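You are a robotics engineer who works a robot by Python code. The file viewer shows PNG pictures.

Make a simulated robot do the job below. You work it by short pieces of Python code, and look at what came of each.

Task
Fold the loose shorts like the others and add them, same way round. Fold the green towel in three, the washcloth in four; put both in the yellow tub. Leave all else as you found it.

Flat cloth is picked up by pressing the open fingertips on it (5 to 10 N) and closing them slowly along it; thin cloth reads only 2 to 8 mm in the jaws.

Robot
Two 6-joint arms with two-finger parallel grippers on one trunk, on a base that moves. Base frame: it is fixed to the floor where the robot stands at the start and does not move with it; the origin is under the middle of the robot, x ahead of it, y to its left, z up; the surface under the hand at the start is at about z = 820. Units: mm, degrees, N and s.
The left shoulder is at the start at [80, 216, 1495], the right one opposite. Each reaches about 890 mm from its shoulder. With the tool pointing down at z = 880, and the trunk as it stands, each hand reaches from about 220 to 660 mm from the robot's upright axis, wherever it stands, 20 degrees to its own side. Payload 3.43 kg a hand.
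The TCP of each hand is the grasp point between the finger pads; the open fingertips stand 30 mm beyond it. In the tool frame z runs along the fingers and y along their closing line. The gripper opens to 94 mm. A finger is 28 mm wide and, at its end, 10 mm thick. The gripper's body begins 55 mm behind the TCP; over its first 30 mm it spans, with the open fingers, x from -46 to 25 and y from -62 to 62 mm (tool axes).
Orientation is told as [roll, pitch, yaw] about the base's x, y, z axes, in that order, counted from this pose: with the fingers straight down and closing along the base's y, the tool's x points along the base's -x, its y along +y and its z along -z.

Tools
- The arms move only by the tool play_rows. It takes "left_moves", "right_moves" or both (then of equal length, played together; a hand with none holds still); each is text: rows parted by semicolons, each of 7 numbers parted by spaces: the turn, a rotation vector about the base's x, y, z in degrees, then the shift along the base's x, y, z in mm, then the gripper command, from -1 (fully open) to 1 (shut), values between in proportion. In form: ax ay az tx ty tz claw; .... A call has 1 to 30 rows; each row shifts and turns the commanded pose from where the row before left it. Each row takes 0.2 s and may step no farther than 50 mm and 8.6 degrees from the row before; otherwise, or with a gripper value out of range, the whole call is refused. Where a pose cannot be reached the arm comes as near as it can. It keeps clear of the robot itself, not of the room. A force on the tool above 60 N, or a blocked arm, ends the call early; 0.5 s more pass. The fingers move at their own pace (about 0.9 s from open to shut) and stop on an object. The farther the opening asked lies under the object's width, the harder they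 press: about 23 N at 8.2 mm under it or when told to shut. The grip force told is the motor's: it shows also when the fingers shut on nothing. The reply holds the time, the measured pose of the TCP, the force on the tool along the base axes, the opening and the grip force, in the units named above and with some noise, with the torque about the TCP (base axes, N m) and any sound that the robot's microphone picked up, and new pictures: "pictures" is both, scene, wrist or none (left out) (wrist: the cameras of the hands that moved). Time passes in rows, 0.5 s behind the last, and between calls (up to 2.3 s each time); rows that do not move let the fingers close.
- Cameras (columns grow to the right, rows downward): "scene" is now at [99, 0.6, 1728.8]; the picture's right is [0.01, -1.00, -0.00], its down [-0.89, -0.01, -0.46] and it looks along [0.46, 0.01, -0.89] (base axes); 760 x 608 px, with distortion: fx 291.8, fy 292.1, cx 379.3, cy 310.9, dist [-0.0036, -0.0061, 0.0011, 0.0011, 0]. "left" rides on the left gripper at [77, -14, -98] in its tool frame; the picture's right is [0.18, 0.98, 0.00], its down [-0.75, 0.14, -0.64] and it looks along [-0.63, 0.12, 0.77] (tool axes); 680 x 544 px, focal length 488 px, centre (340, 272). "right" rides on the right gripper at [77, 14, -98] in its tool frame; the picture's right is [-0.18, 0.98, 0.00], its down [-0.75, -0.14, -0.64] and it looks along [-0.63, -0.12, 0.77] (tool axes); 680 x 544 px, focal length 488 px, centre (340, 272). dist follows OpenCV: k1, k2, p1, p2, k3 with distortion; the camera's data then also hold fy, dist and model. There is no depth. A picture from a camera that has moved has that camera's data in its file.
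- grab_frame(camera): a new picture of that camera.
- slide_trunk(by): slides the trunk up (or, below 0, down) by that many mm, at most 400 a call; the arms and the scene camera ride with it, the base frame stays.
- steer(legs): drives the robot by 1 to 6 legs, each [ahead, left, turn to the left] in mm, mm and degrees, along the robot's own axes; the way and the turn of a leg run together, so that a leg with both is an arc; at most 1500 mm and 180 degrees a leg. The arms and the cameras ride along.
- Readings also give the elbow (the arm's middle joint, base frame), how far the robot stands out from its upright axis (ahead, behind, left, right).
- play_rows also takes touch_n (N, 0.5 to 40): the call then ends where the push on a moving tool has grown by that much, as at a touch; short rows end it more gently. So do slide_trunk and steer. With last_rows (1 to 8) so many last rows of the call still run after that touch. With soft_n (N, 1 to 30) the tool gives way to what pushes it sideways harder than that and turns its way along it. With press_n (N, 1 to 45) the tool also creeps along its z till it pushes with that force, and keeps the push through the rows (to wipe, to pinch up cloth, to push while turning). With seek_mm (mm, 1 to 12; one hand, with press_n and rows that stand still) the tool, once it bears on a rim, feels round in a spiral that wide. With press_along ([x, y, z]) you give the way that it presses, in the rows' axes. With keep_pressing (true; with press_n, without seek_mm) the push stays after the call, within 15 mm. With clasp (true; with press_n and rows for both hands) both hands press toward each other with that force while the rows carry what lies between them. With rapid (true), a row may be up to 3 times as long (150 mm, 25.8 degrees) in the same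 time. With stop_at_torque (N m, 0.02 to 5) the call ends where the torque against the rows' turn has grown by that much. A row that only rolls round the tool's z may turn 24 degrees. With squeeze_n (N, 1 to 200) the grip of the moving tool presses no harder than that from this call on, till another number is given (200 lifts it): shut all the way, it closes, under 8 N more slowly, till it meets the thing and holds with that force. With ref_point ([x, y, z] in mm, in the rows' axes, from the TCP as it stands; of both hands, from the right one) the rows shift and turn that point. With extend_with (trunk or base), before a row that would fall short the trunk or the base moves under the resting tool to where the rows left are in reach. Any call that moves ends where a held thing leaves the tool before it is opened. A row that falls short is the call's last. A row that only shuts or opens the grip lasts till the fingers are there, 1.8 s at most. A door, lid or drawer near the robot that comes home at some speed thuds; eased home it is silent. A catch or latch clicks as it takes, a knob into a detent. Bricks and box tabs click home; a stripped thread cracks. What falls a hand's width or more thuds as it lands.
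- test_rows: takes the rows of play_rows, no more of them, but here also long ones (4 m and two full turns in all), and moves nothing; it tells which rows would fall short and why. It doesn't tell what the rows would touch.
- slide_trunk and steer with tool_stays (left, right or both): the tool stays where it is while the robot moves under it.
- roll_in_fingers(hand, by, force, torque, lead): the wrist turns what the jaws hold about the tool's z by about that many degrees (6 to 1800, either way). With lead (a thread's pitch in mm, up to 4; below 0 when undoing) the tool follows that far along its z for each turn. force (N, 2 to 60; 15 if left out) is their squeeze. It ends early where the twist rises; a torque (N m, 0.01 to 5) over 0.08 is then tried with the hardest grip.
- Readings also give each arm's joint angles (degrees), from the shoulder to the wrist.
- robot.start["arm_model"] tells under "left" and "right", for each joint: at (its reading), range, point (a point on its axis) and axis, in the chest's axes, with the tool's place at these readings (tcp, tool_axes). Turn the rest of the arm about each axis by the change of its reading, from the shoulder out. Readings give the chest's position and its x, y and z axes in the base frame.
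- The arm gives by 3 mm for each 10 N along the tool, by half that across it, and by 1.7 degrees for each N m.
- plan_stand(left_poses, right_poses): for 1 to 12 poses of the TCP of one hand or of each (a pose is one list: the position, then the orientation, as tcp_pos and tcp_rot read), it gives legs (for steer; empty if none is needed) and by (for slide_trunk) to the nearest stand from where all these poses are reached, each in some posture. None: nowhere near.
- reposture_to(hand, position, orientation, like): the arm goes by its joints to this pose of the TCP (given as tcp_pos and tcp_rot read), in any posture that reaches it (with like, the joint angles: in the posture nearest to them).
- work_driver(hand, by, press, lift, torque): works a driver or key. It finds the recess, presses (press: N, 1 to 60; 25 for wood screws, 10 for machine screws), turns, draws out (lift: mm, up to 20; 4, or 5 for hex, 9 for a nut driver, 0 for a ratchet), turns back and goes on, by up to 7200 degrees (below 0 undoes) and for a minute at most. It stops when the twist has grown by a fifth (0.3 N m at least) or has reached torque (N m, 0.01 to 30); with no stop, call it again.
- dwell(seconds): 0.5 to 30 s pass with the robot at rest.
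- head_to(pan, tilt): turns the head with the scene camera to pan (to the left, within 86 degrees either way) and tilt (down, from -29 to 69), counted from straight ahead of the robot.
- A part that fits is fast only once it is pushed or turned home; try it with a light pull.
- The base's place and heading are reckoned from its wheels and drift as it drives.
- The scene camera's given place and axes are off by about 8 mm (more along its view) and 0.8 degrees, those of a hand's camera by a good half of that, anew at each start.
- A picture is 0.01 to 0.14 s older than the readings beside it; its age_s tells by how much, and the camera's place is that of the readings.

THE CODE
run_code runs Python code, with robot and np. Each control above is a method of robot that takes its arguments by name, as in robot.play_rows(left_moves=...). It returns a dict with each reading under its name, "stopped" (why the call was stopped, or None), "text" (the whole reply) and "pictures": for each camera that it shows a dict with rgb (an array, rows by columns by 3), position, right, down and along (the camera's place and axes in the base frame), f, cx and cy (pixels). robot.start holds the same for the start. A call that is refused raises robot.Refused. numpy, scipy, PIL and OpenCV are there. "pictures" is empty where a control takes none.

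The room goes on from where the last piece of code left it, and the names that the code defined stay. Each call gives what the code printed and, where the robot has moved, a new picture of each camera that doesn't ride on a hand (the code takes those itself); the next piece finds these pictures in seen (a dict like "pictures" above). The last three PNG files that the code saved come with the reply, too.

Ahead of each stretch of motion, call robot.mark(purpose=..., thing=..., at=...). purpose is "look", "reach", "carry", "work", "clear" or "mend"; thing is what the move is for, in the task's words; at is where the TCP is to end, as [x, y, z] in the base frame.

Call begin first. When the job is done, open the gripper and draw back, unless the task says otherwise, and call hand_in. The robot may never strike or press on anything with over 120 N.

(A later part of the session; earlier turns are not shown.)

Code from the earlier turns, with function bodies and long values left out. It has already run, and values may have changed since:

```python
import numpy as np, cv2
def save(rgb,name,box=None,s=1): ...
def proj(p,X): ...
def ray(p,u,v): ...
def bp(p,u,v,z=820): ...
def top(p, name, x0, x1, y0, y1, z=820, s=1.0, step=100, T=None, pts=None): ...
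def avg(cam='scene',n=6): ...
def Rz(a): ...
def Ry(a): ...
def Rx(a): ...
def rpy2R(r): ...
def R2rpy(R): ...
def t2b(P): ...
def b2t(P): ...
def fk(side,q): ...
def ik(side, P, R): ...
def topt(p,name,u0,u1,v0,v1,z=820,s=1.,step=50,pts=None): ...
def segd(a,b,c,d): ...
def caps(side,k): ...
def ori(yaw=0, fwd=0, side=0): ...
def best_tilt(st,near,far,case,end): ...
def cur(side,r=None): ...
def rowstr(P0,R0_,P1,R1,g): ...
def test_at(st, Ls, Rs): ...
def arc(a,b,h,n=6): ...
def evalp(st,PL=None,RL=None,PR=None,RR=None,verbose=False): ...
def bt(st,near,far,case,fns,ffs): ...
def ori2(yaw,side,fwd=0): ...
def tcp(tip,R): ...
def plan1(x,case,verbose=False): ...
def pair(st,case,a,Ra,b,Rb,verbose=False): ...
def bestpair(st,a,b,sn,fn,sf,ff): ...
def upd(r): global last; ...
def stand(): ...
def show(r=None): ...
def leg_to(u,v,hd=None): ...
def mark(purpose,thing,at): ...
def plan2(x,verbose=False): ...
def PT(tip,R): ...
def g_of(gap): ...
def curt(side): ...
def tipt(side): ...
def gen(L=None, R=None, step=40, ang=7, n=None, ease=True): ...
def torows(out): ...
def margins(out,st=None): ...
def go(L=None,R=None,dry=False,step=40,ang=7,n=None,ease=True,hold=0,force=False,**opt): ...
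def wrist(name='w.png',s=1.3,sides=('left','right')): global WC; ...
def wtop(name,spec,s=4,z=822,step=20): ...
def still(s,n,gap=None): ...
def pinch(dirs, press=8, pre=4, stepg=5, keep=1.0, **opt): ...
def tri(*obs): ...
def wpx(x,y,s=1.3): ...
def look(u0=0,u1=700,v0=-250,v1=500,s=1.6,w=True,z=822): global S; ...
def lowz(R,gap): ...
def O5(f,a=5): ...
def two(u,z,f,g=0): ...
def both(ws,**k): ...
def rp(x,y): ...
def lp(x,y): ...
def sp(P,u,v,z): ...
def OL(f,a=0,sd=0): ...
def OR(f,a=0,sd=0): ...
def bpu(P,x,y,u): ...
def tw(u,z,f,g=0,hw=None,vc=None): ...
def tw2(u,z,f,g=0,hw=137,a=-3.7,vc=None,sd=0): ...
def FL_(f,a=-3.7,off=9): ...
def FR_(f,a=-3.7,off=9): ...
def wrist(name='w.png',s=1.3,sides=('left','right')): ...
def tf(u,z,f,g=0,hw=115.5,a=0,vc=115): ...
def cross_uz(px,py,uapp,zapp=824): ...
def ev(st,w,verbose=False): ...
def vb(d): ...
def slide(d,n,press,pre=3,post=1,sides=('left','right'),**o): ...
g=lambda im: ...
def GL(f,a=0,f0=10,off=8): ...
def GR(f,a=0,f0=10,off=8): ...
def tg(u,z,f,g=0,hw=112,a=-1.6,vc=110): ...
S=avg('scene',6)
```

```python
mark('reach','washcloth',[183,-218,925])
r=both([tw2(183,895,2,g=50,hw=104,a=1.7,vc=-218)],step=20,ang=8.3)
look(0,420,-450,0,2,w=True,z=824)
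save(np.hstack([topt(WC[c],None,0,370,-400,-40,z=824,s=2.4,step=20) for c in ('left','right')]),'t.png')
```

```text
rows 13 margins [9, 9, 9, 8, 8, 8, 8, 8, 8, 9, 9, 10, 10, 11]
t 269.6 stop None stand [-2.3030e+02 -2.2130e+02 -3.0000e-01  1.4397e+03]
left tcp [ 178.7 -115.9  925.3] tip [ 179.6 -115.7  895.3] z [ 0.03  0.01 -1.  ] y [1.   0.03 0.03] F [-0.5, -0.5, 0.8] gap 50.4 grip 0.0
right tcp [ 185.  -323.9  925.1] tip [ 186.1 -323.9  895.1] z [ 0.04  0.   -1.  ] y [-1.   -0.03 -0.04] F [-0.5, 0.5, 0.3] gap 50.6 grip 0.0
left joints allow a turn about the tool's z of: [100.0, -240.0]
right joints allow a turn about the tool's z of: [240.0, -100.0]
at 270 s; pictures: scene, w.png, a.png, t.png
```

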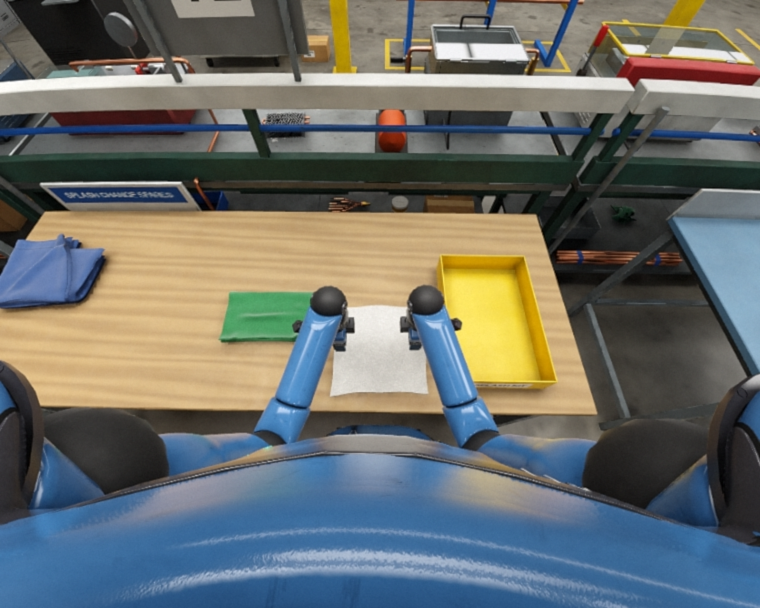

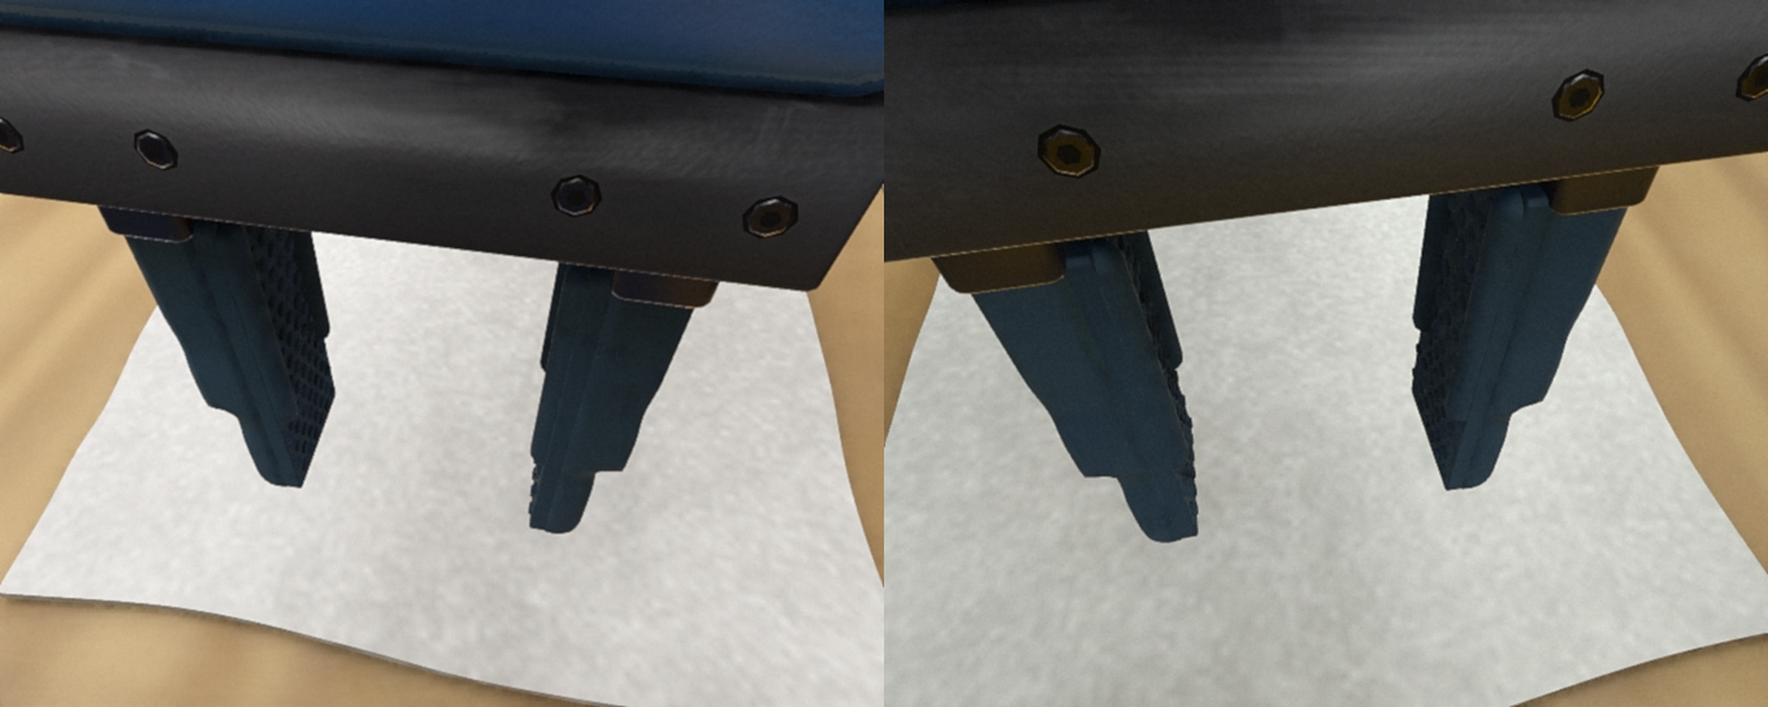

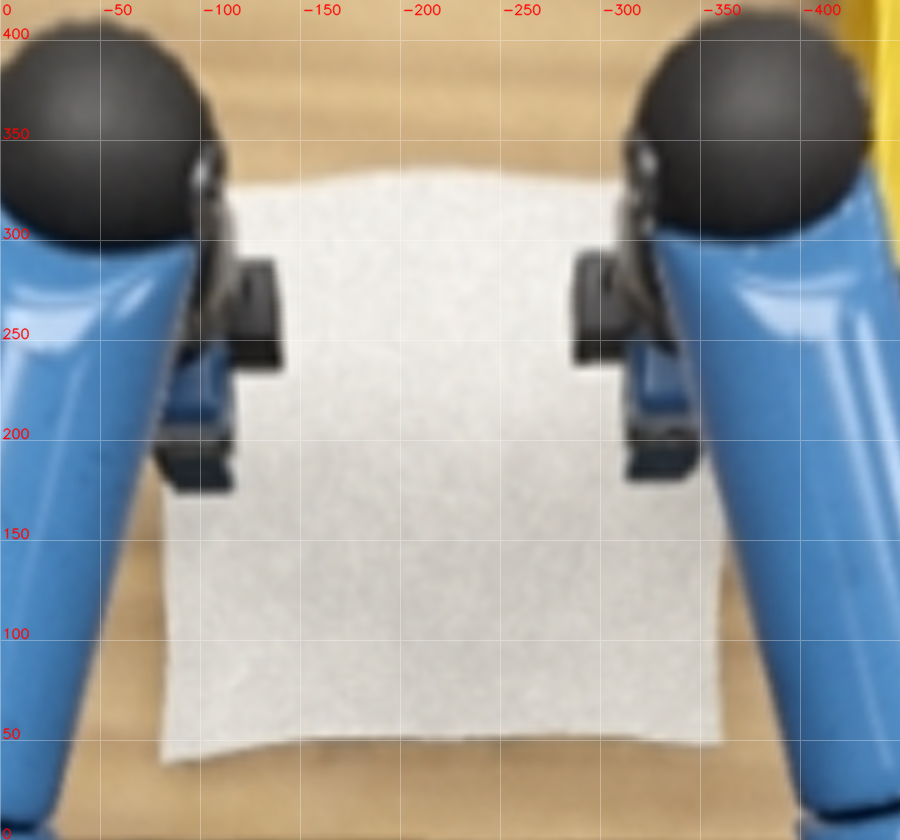

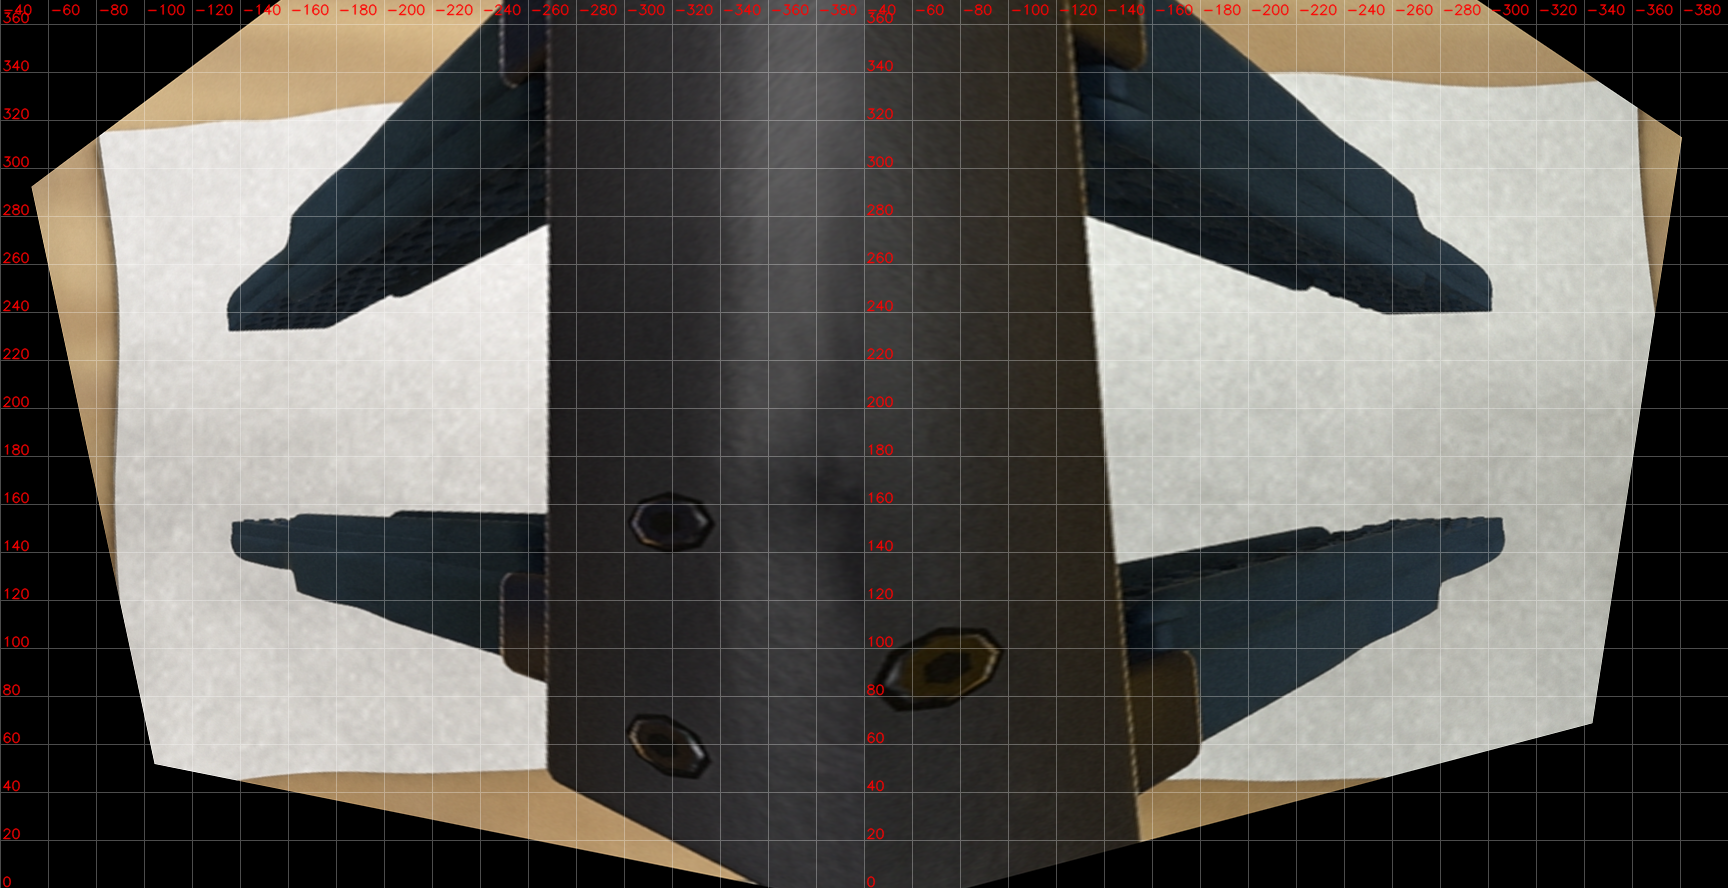

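```python
mark('reach','washcloth',[186,-228,859])
r=both([tw2(186.5,829,0,g=50,hw=106,a=1.5,vc=-228)],step=20)
mark('work','washcloth',[186,-228,854])
r=pinch(dict(left=0,right=0),press=7,pre=3,press_along=[0,0,-1])
look(0,420,-450,0,2,w=True,z=824)
```

```text
rows 4 margins [10, 13, 16, 19, 20]
t 270.9 stop None stand [-2.3030e+02 -2.2130e+02 -3.0000e-01  1.4397e+03]
left tcp [ 183.9 -121.5  858.7] tip [ 183.9 -121.7  828.7] z [-0.   -0.01 -1.  ] y [ 1.    0.03 -0.  ] F [0.0, -1.1, -0.3] gap 50.4 grip 0.2
right tcp [ 189.5 -334.2  858.9] tip [ 189.5 -334.2  828.9] z [ 0.  0. -1.] y [-1.   -0.03 -0.  ] F [0.3, 0.5, 1.4] gap 50.6 grip 0.1
left joints allow a turn about the tool's z of: [100.0, -240.0]
right joints allow a turn about the tool's z of: [240.0, -90.0]
t 275.1 stop None stand [-2.3030e+02 -2.2130e+02 -3.0000e-01  1.4397e+03]
left tcp [ 183.2 -122.5  853.8] tip [ 183.2 -122.6  823.8] z [ 0. -0. -1.] y [1.   0.03 0.  ] F [-1.5, 0.3, 7.2] gap 4.8 grip 23.1
right tcp [ 188.5 -333.9  853.8] tip [ 188.5 -334.   823.8] z [ 0. -0. -1.] y [-1.   -0.03 -0.  ] F [-2.9, 0.5, 6.8] gap 4.8 grip 23.0
left joints allow a turn about the tool's z of: [100.0, -240.0]
right joints allow a turn about the tool's z of: [240.0, -90.0]
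at 275 s; pictures: scene, w.png, a.png
```

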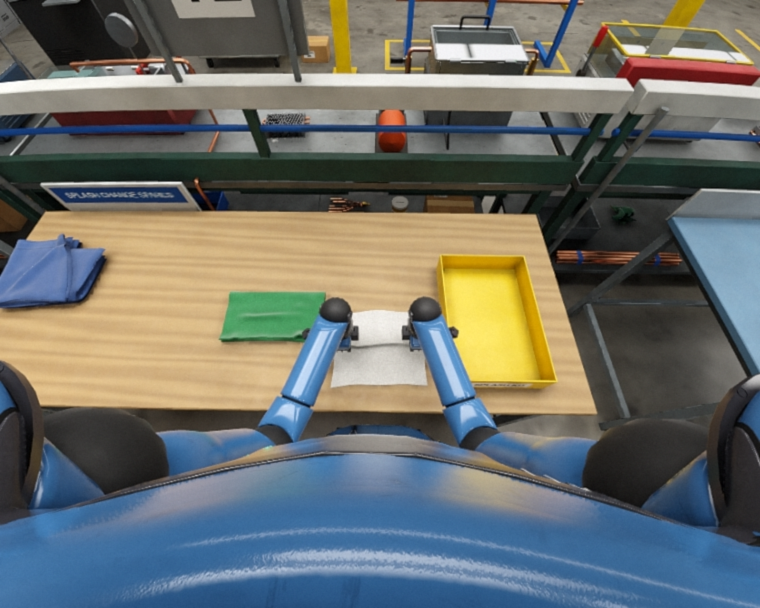

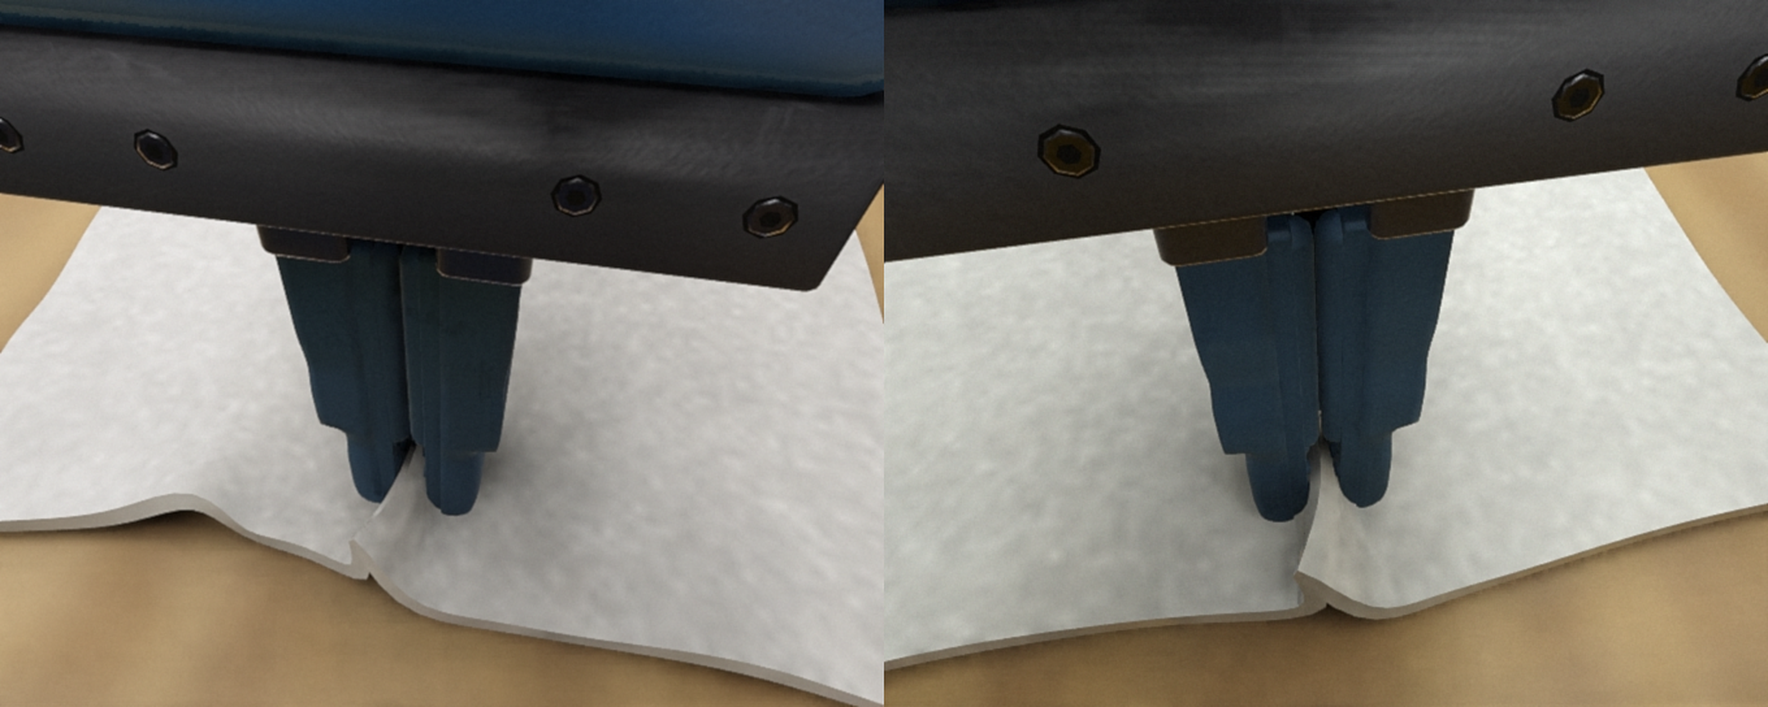

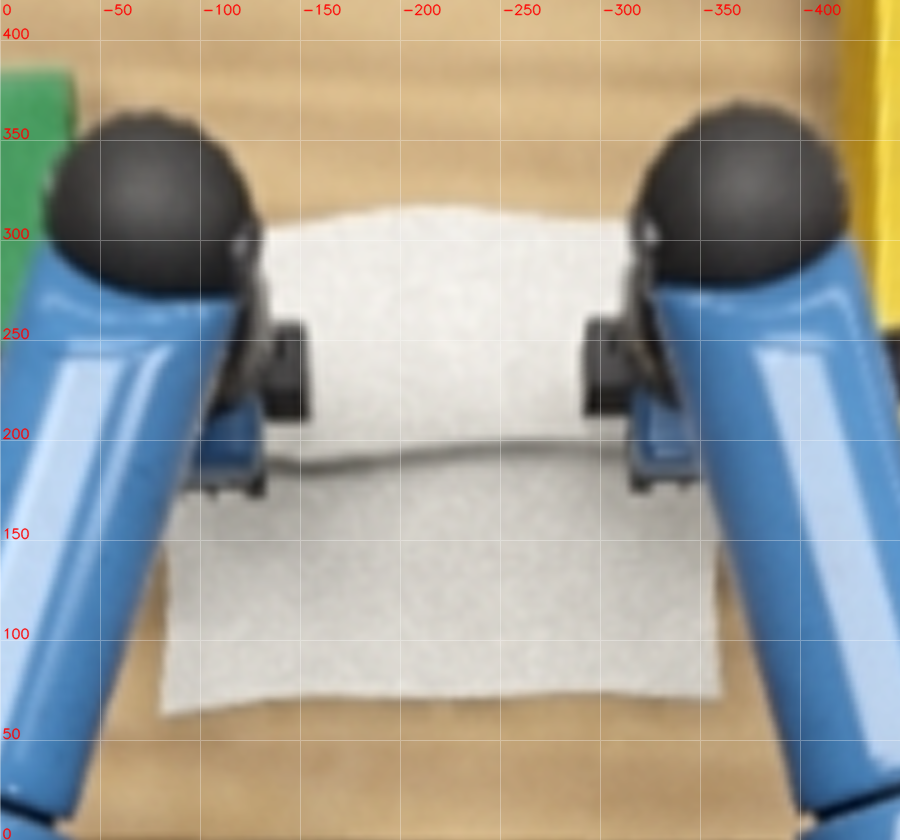

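```python
mark('work','washcloth',[300,-215,992])
r=both([tw2(190,840,0,hw=105.7,a=1.5,vc=-228),tw2(240,900,8,hw=106,a=1.2,vc=-223),tw2(295,955,18,hw=106,a=0.6,vc=-217),tw2(312,965,26,hw=106,a=0.3,vc=-215)],step=20)
look(0,420,-450,0,2,w=True,z=824)
```

```text
rows 11 margins [20, 20, 18, 17, 17, 17, 17, 17, 17, 18, 20, 20]
t 277.8 stop None stand [-2.3030e+02 -2.2130e+02 -3.0000e-01  1.4397e+03]
left tcp [ 298.4 -108.9  988.8] tip [ 311.5 -108.9  961.8] z [ 0.44 -0.   -0.9 ] y [0.9  0.   0.44] F [-2.8, -2.4, -1.2] gap 4.6 grip 23.0
right tcp [ 299.5 -321.1  989. ] tip [ 312.6 -321.   962. ] z [ 0.44  0.   -0.9 ] y [-0.9  -0.   -0.44] F [-0.3, 0.2, 1.2] gap 4.6 grip 23.3
left joints allow a turn about the tool's z of: [90.0, -240.0]
right joints allow a turn about the tool's z of: [240.0, -90.0]
at 279 s; pictures: scene, w.png, a.png
```

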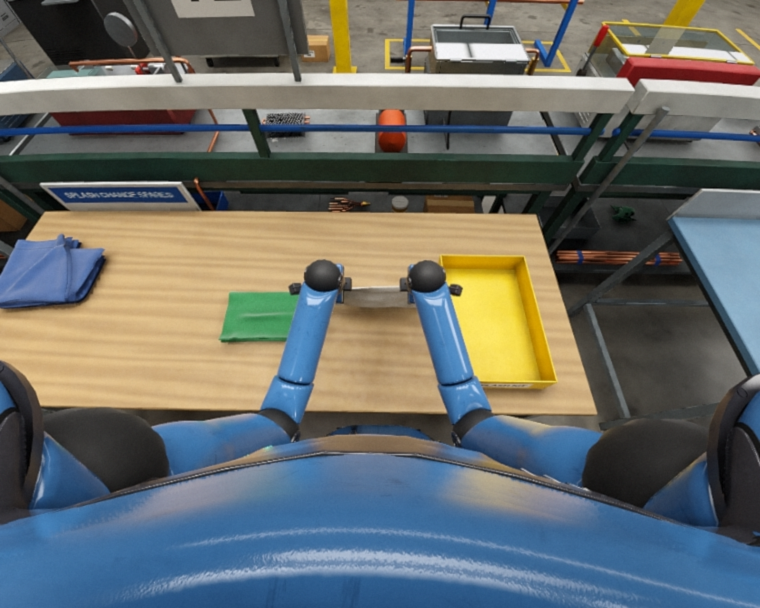

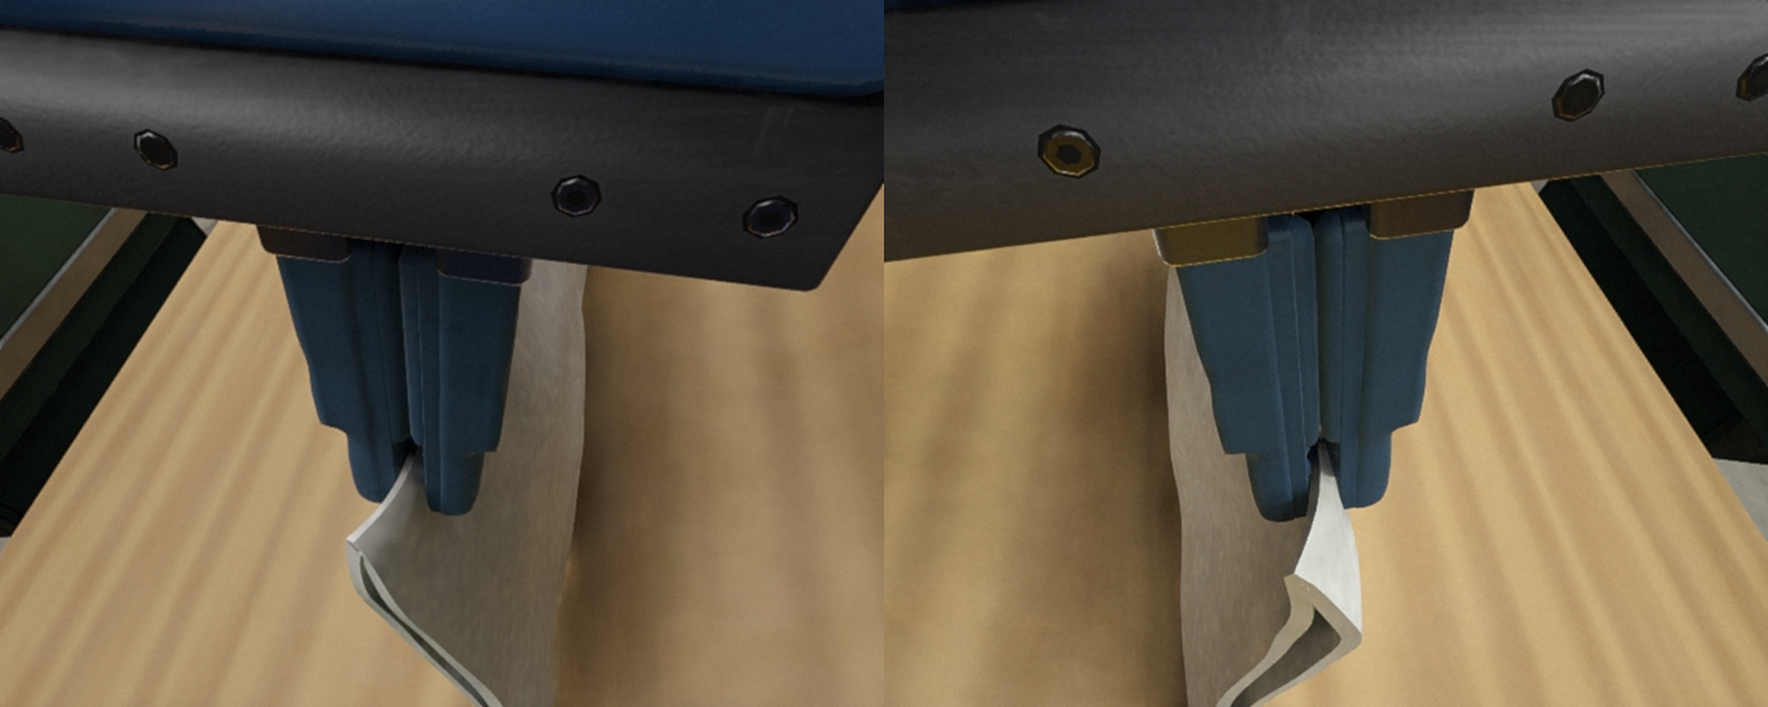

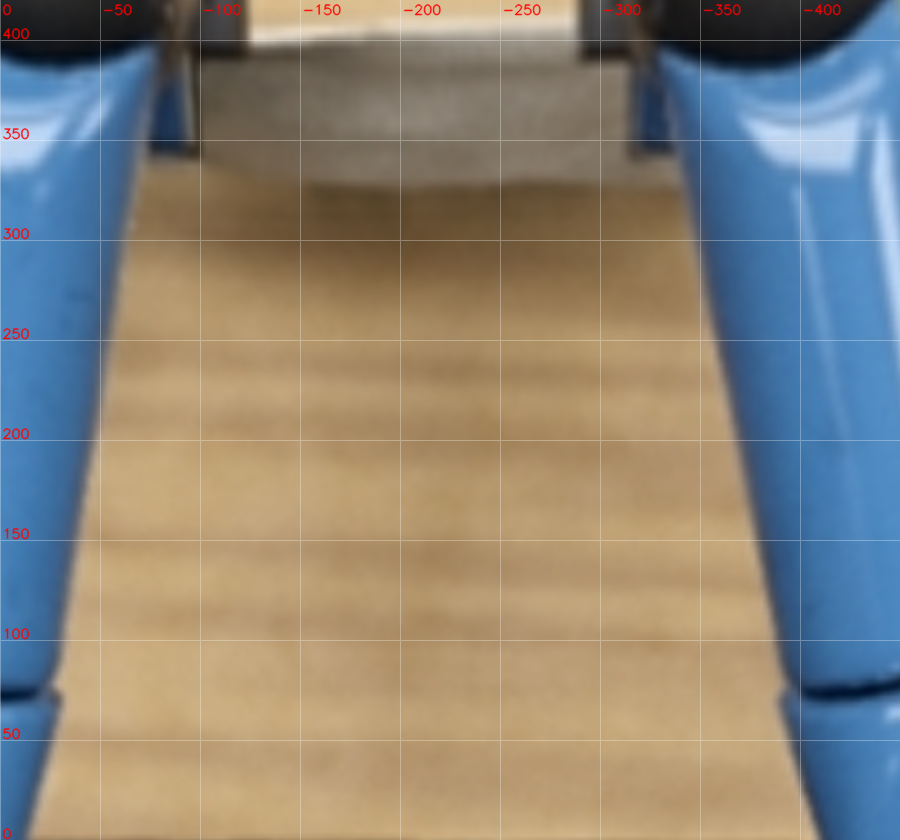

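```python
mark('work','washcloth',[145,-203,863])
k3=dict(hw=106,a=0)
r=both([tw2(300,952,36,vc=-212,**k3),tw2(270,938,44,vc=-208,**k3),tw2(238,914,48,vc=-204,**k3),tw2(203,880,48,vc=-203,**k3),tw2(176,853,48,vc=-203,**k3),tw2(167,843,48,vc=-203,**k3)],step=18)
look(0,420,-450,0,2,w=True,z=824)
```

```text
rows 14 margins [20, 20, 20, 20, 20, 20, 20, 20, 20, 20, 20, 20, 20, 20, 20]
t 282.1 stop None stand [-2.3030e+02 -2.2130e+02 -3.0000e-01  1.4397e+03]
left tcp [145.  -96.5 863.3] tip [167.4 -96.5 843.3] z [ 0.75  0.   -0.67] y [ 0.67 -0.01  0.75] F [0.6, -2.0, 1.0] gap 4.6 grip 23.2
right tcp [ 144.9 -309.1  862.7] tip [ 167.3 -309.1  842.7] z [ 0.74  0.   -0.67] y [-0.67 -0.   -0.74] F [-0.6, 0.5, -0.7] gap 4.6 grip 22.5
left joints allow a turn about the tool's z of: [130.0, -210.0]
right joints allow a turn about the tool's z of: [200.0, -140.0]
at 282 s; pictures: scene, w.png, a.png
```

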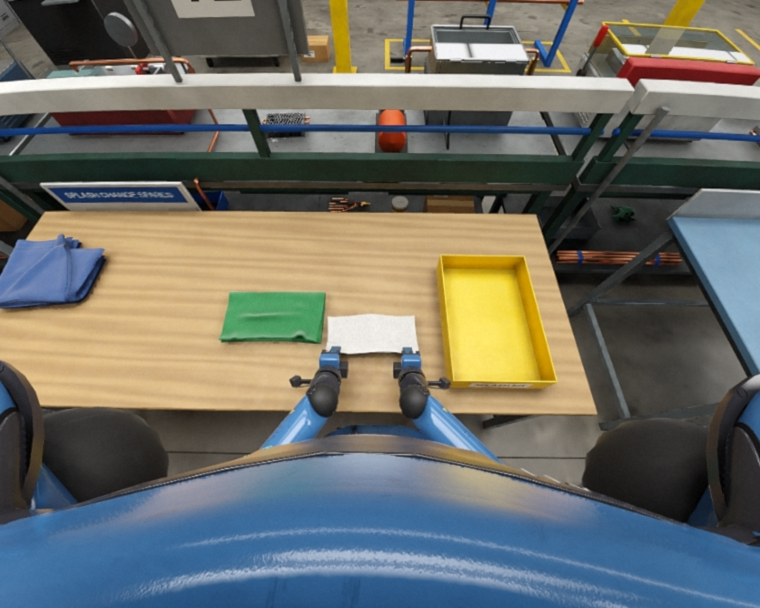

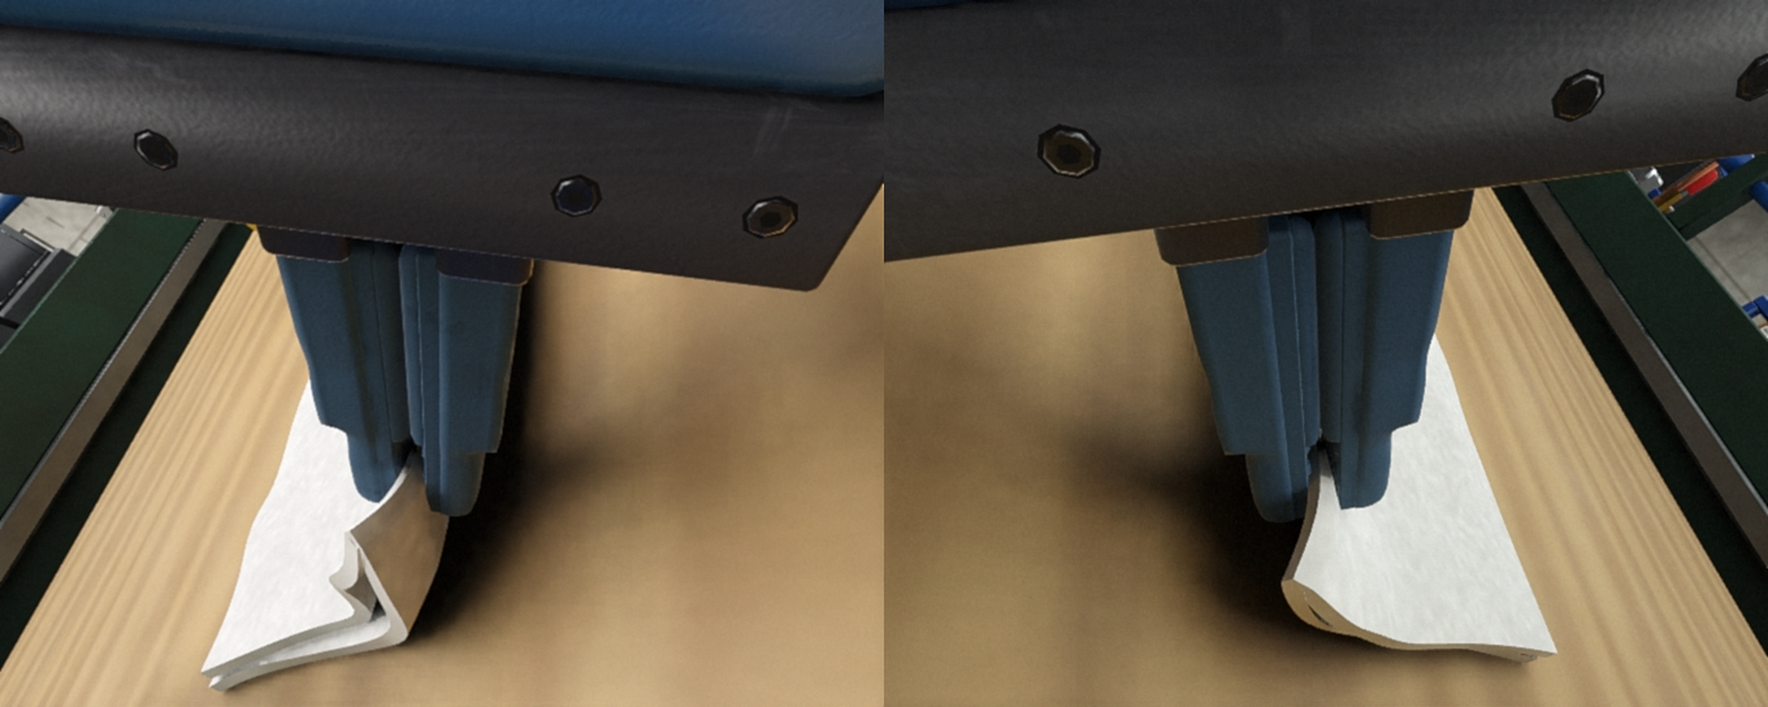

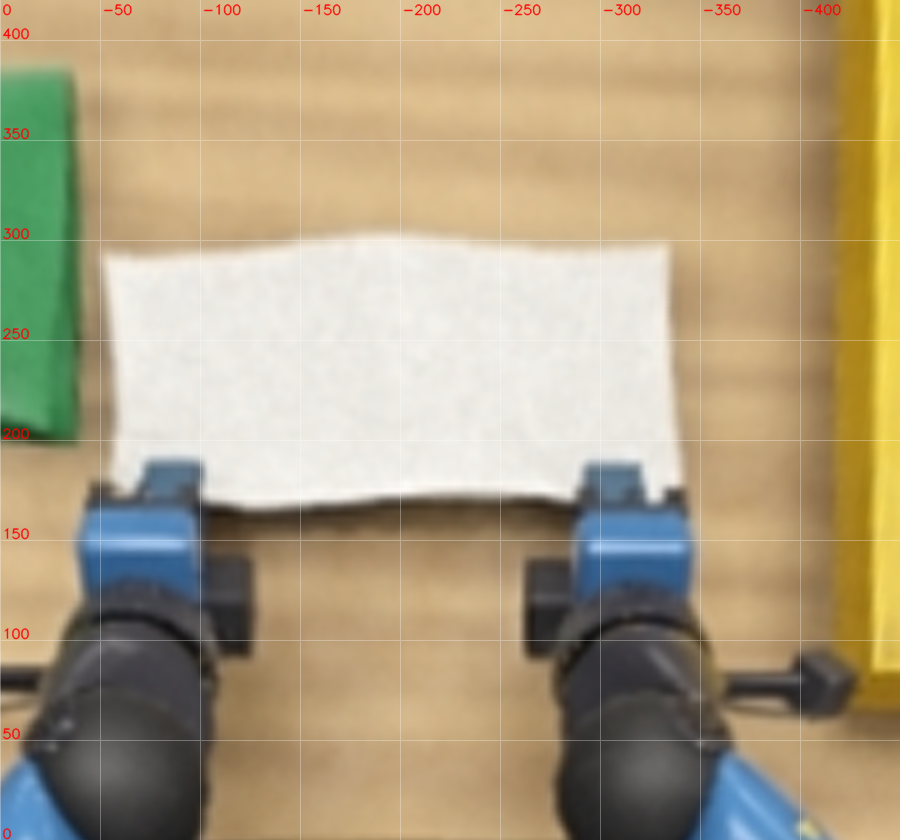

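```python
mark('clear','washcloth',[120,-200,890])
r=both([tw2(160,840,48,g=0,vc=-202,**k3),tw2(156,841,48,g=22,vc=-201,**k3),tw2(140,850,48,g=26,vc=-200,**k3),tw2(136,880,44,g=30,vc=-200,**k3)],n=9,ease=False)
mark('reach','washcloth',[222,-198,935])
st=stand()
for nm,R_,P_ in (('pinch',ori(0),[226,-199,828]),('hover',ori(0,4),[224,-199,905])):
    print(nm,evalp(st,tcp(np.array(P_,float),R_),R_,tcp(np.array([170,-440,1000.]),OR(30)),OR(30),True))
look(0,420,-450,0,2,w=True,z=824)
```

```text
rows 9 margins [20, 19, 19, 18, 17, 15, 15, 16, 16, 17]
t 284.5 stop None stand [-2.3030e+02 -2.2130e+02 -3.0000e-01  1.4397e+03]
left tcp [114.8 -94.5 901.5] tip [135.7 -94.4 880. ] z [ 0.7   0.   -0.72] y [0.72 0.   0.7 ] F [-0.3, -0.9, -2.1] gap 29.6 grip 0.0
right tcp [ 115.  -306.3  901.5] tip [ 135.8 -306.2  879.9] z [ 0.69  0.   -0.72] y [-0.72  0.   -0.69] F [-1.4, -0.2, 0.4] gap 29.6 grip 0.0
left joints allow a turn about the tool's z of: [130.0, -210.0]
right joints allow a turn about the tool's z of: [200.0, -140.0]
left [-27.  11.   0.  81.  -0. -92.  27.] 23.3 elbow [ -57.  -53. 1091.] D 566 torso 43
right [  0. -21.   0. 139.   0. -88. -91.] 8.4 elbow [-246. -436. 1088.] D 312 torso 25
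clear 164
pinch 8.414745701909993
left [ -28.    9.    0.   98.   -2. -103.   28.] 12.5 elbow [ -70.  -49. 1087.] D 505 torso 42
right [  0. -21.   0. 139.   0. -88. -91.] 8.4 elbow [-246. -436. 1088.] D 312 torso 25
clear 151
hover 8.414745701909993
at 285 s; pictures: scene, w.png, a.png
```

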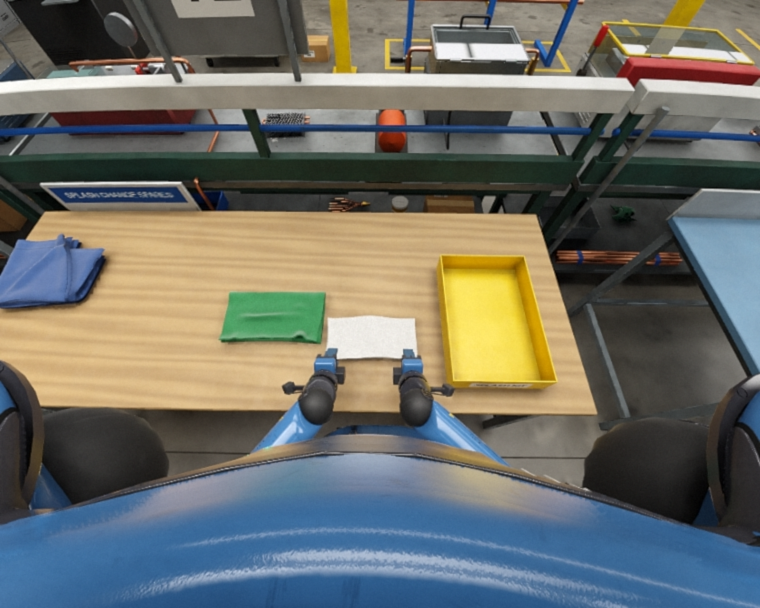

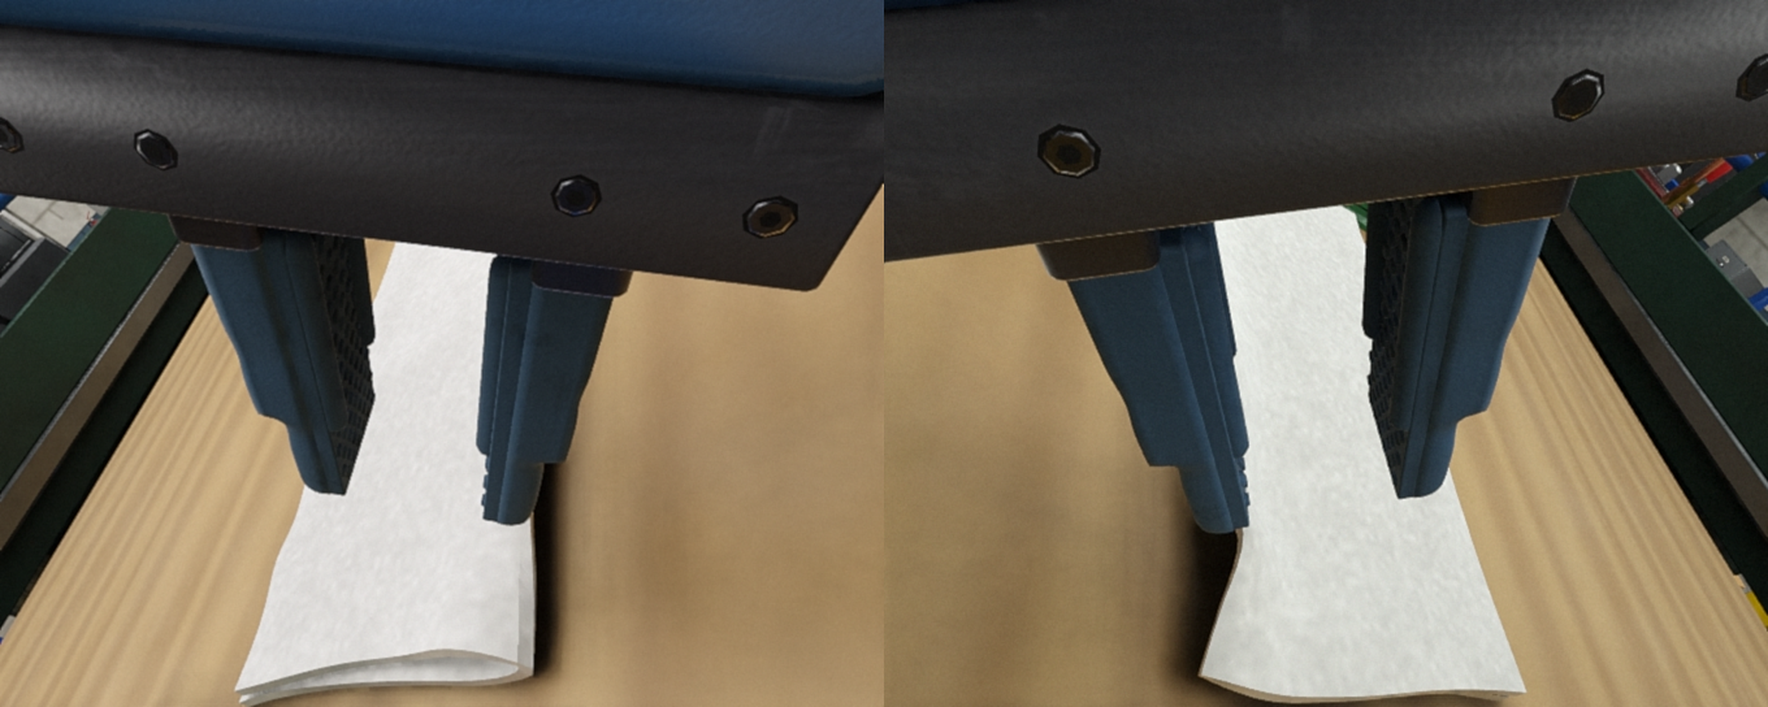

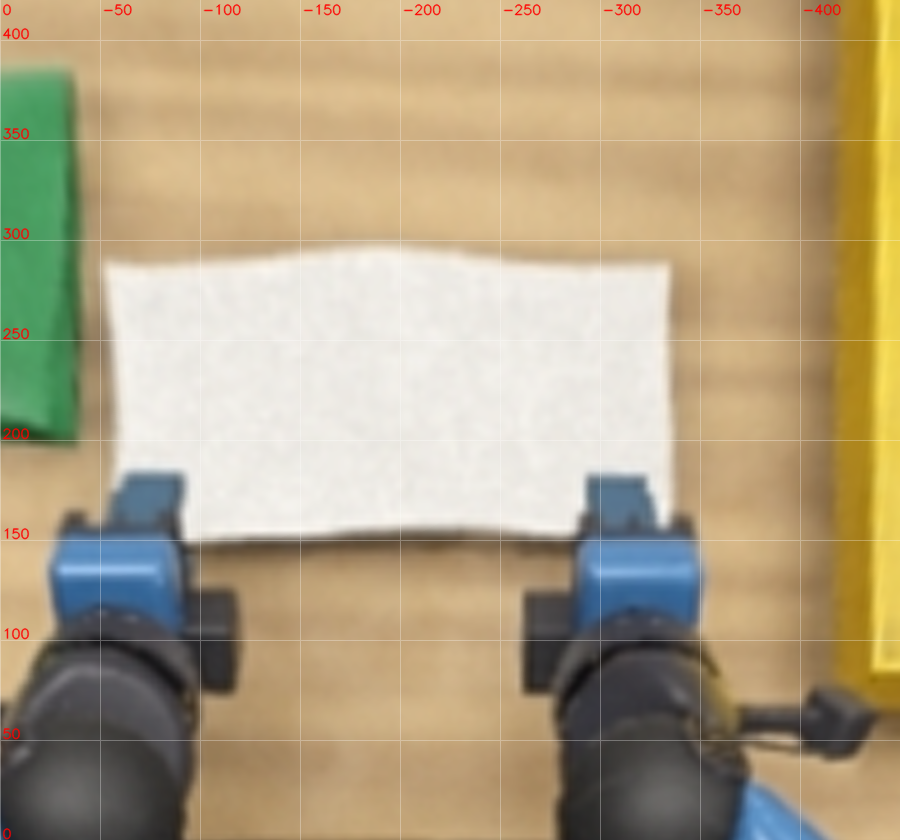

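```python
mark('reach','washcloth',[214,-197,930])
r=go(L=[(np.array([165,-115,905.]),OL(28),45),(np.array([200,-165,910.]),ori2(-40,0,10),60),(np.array([216,-197,900.]),ori(0,2),64)],
     R=[(np.array([160,-325,925.]),OR(40),40),(np.array([185,-385,960.]),OR(32),50),(np.array([200,-420,975.]),OR(28),56)],step=20,ang=8.3)
look(0,420,-450,0,2,w=True,z=828)
topt(WC['left'],'t.png',100,330,-370,-30,z=829,s=3,step=20)
```

```text
rows 17 margins [17, 19, 20, 20, 20, 19, 19, 18, 18, 18, 17, 15, 14, 13, 12, 12, 12, 11]
t 288.6 stop None stand [-2.3030e+02 -2.2130e+02 -3.0000e-01  1.4397e+03]
left tcp [ 215.4 -197.1  929.5] tip [ 216.5 -197.2  899.5] z [ 0.04 -0.01 -1.  ] y [ 0.    1.   -0.01] F [-1.8, 0.4, -0.8] gap 64.7 grip 0.1
right tcp [ 186.2 -419.3 1001.6] tip [ 200.2 -419.6  975.1] z [ 0.47 -0.01 -0.88] y [-0.88 -0.   -0.47] F [-1.2, 0.8, 1.5] gap 56.3 grip 0.1
left joints allow a turn about the tool's z of: [200.0, -140.0]
right joints allow a turn about the tool's z of: [250.0, -80.0]
at 289 s; pictures: scene, w.png, a.png, t.png
```

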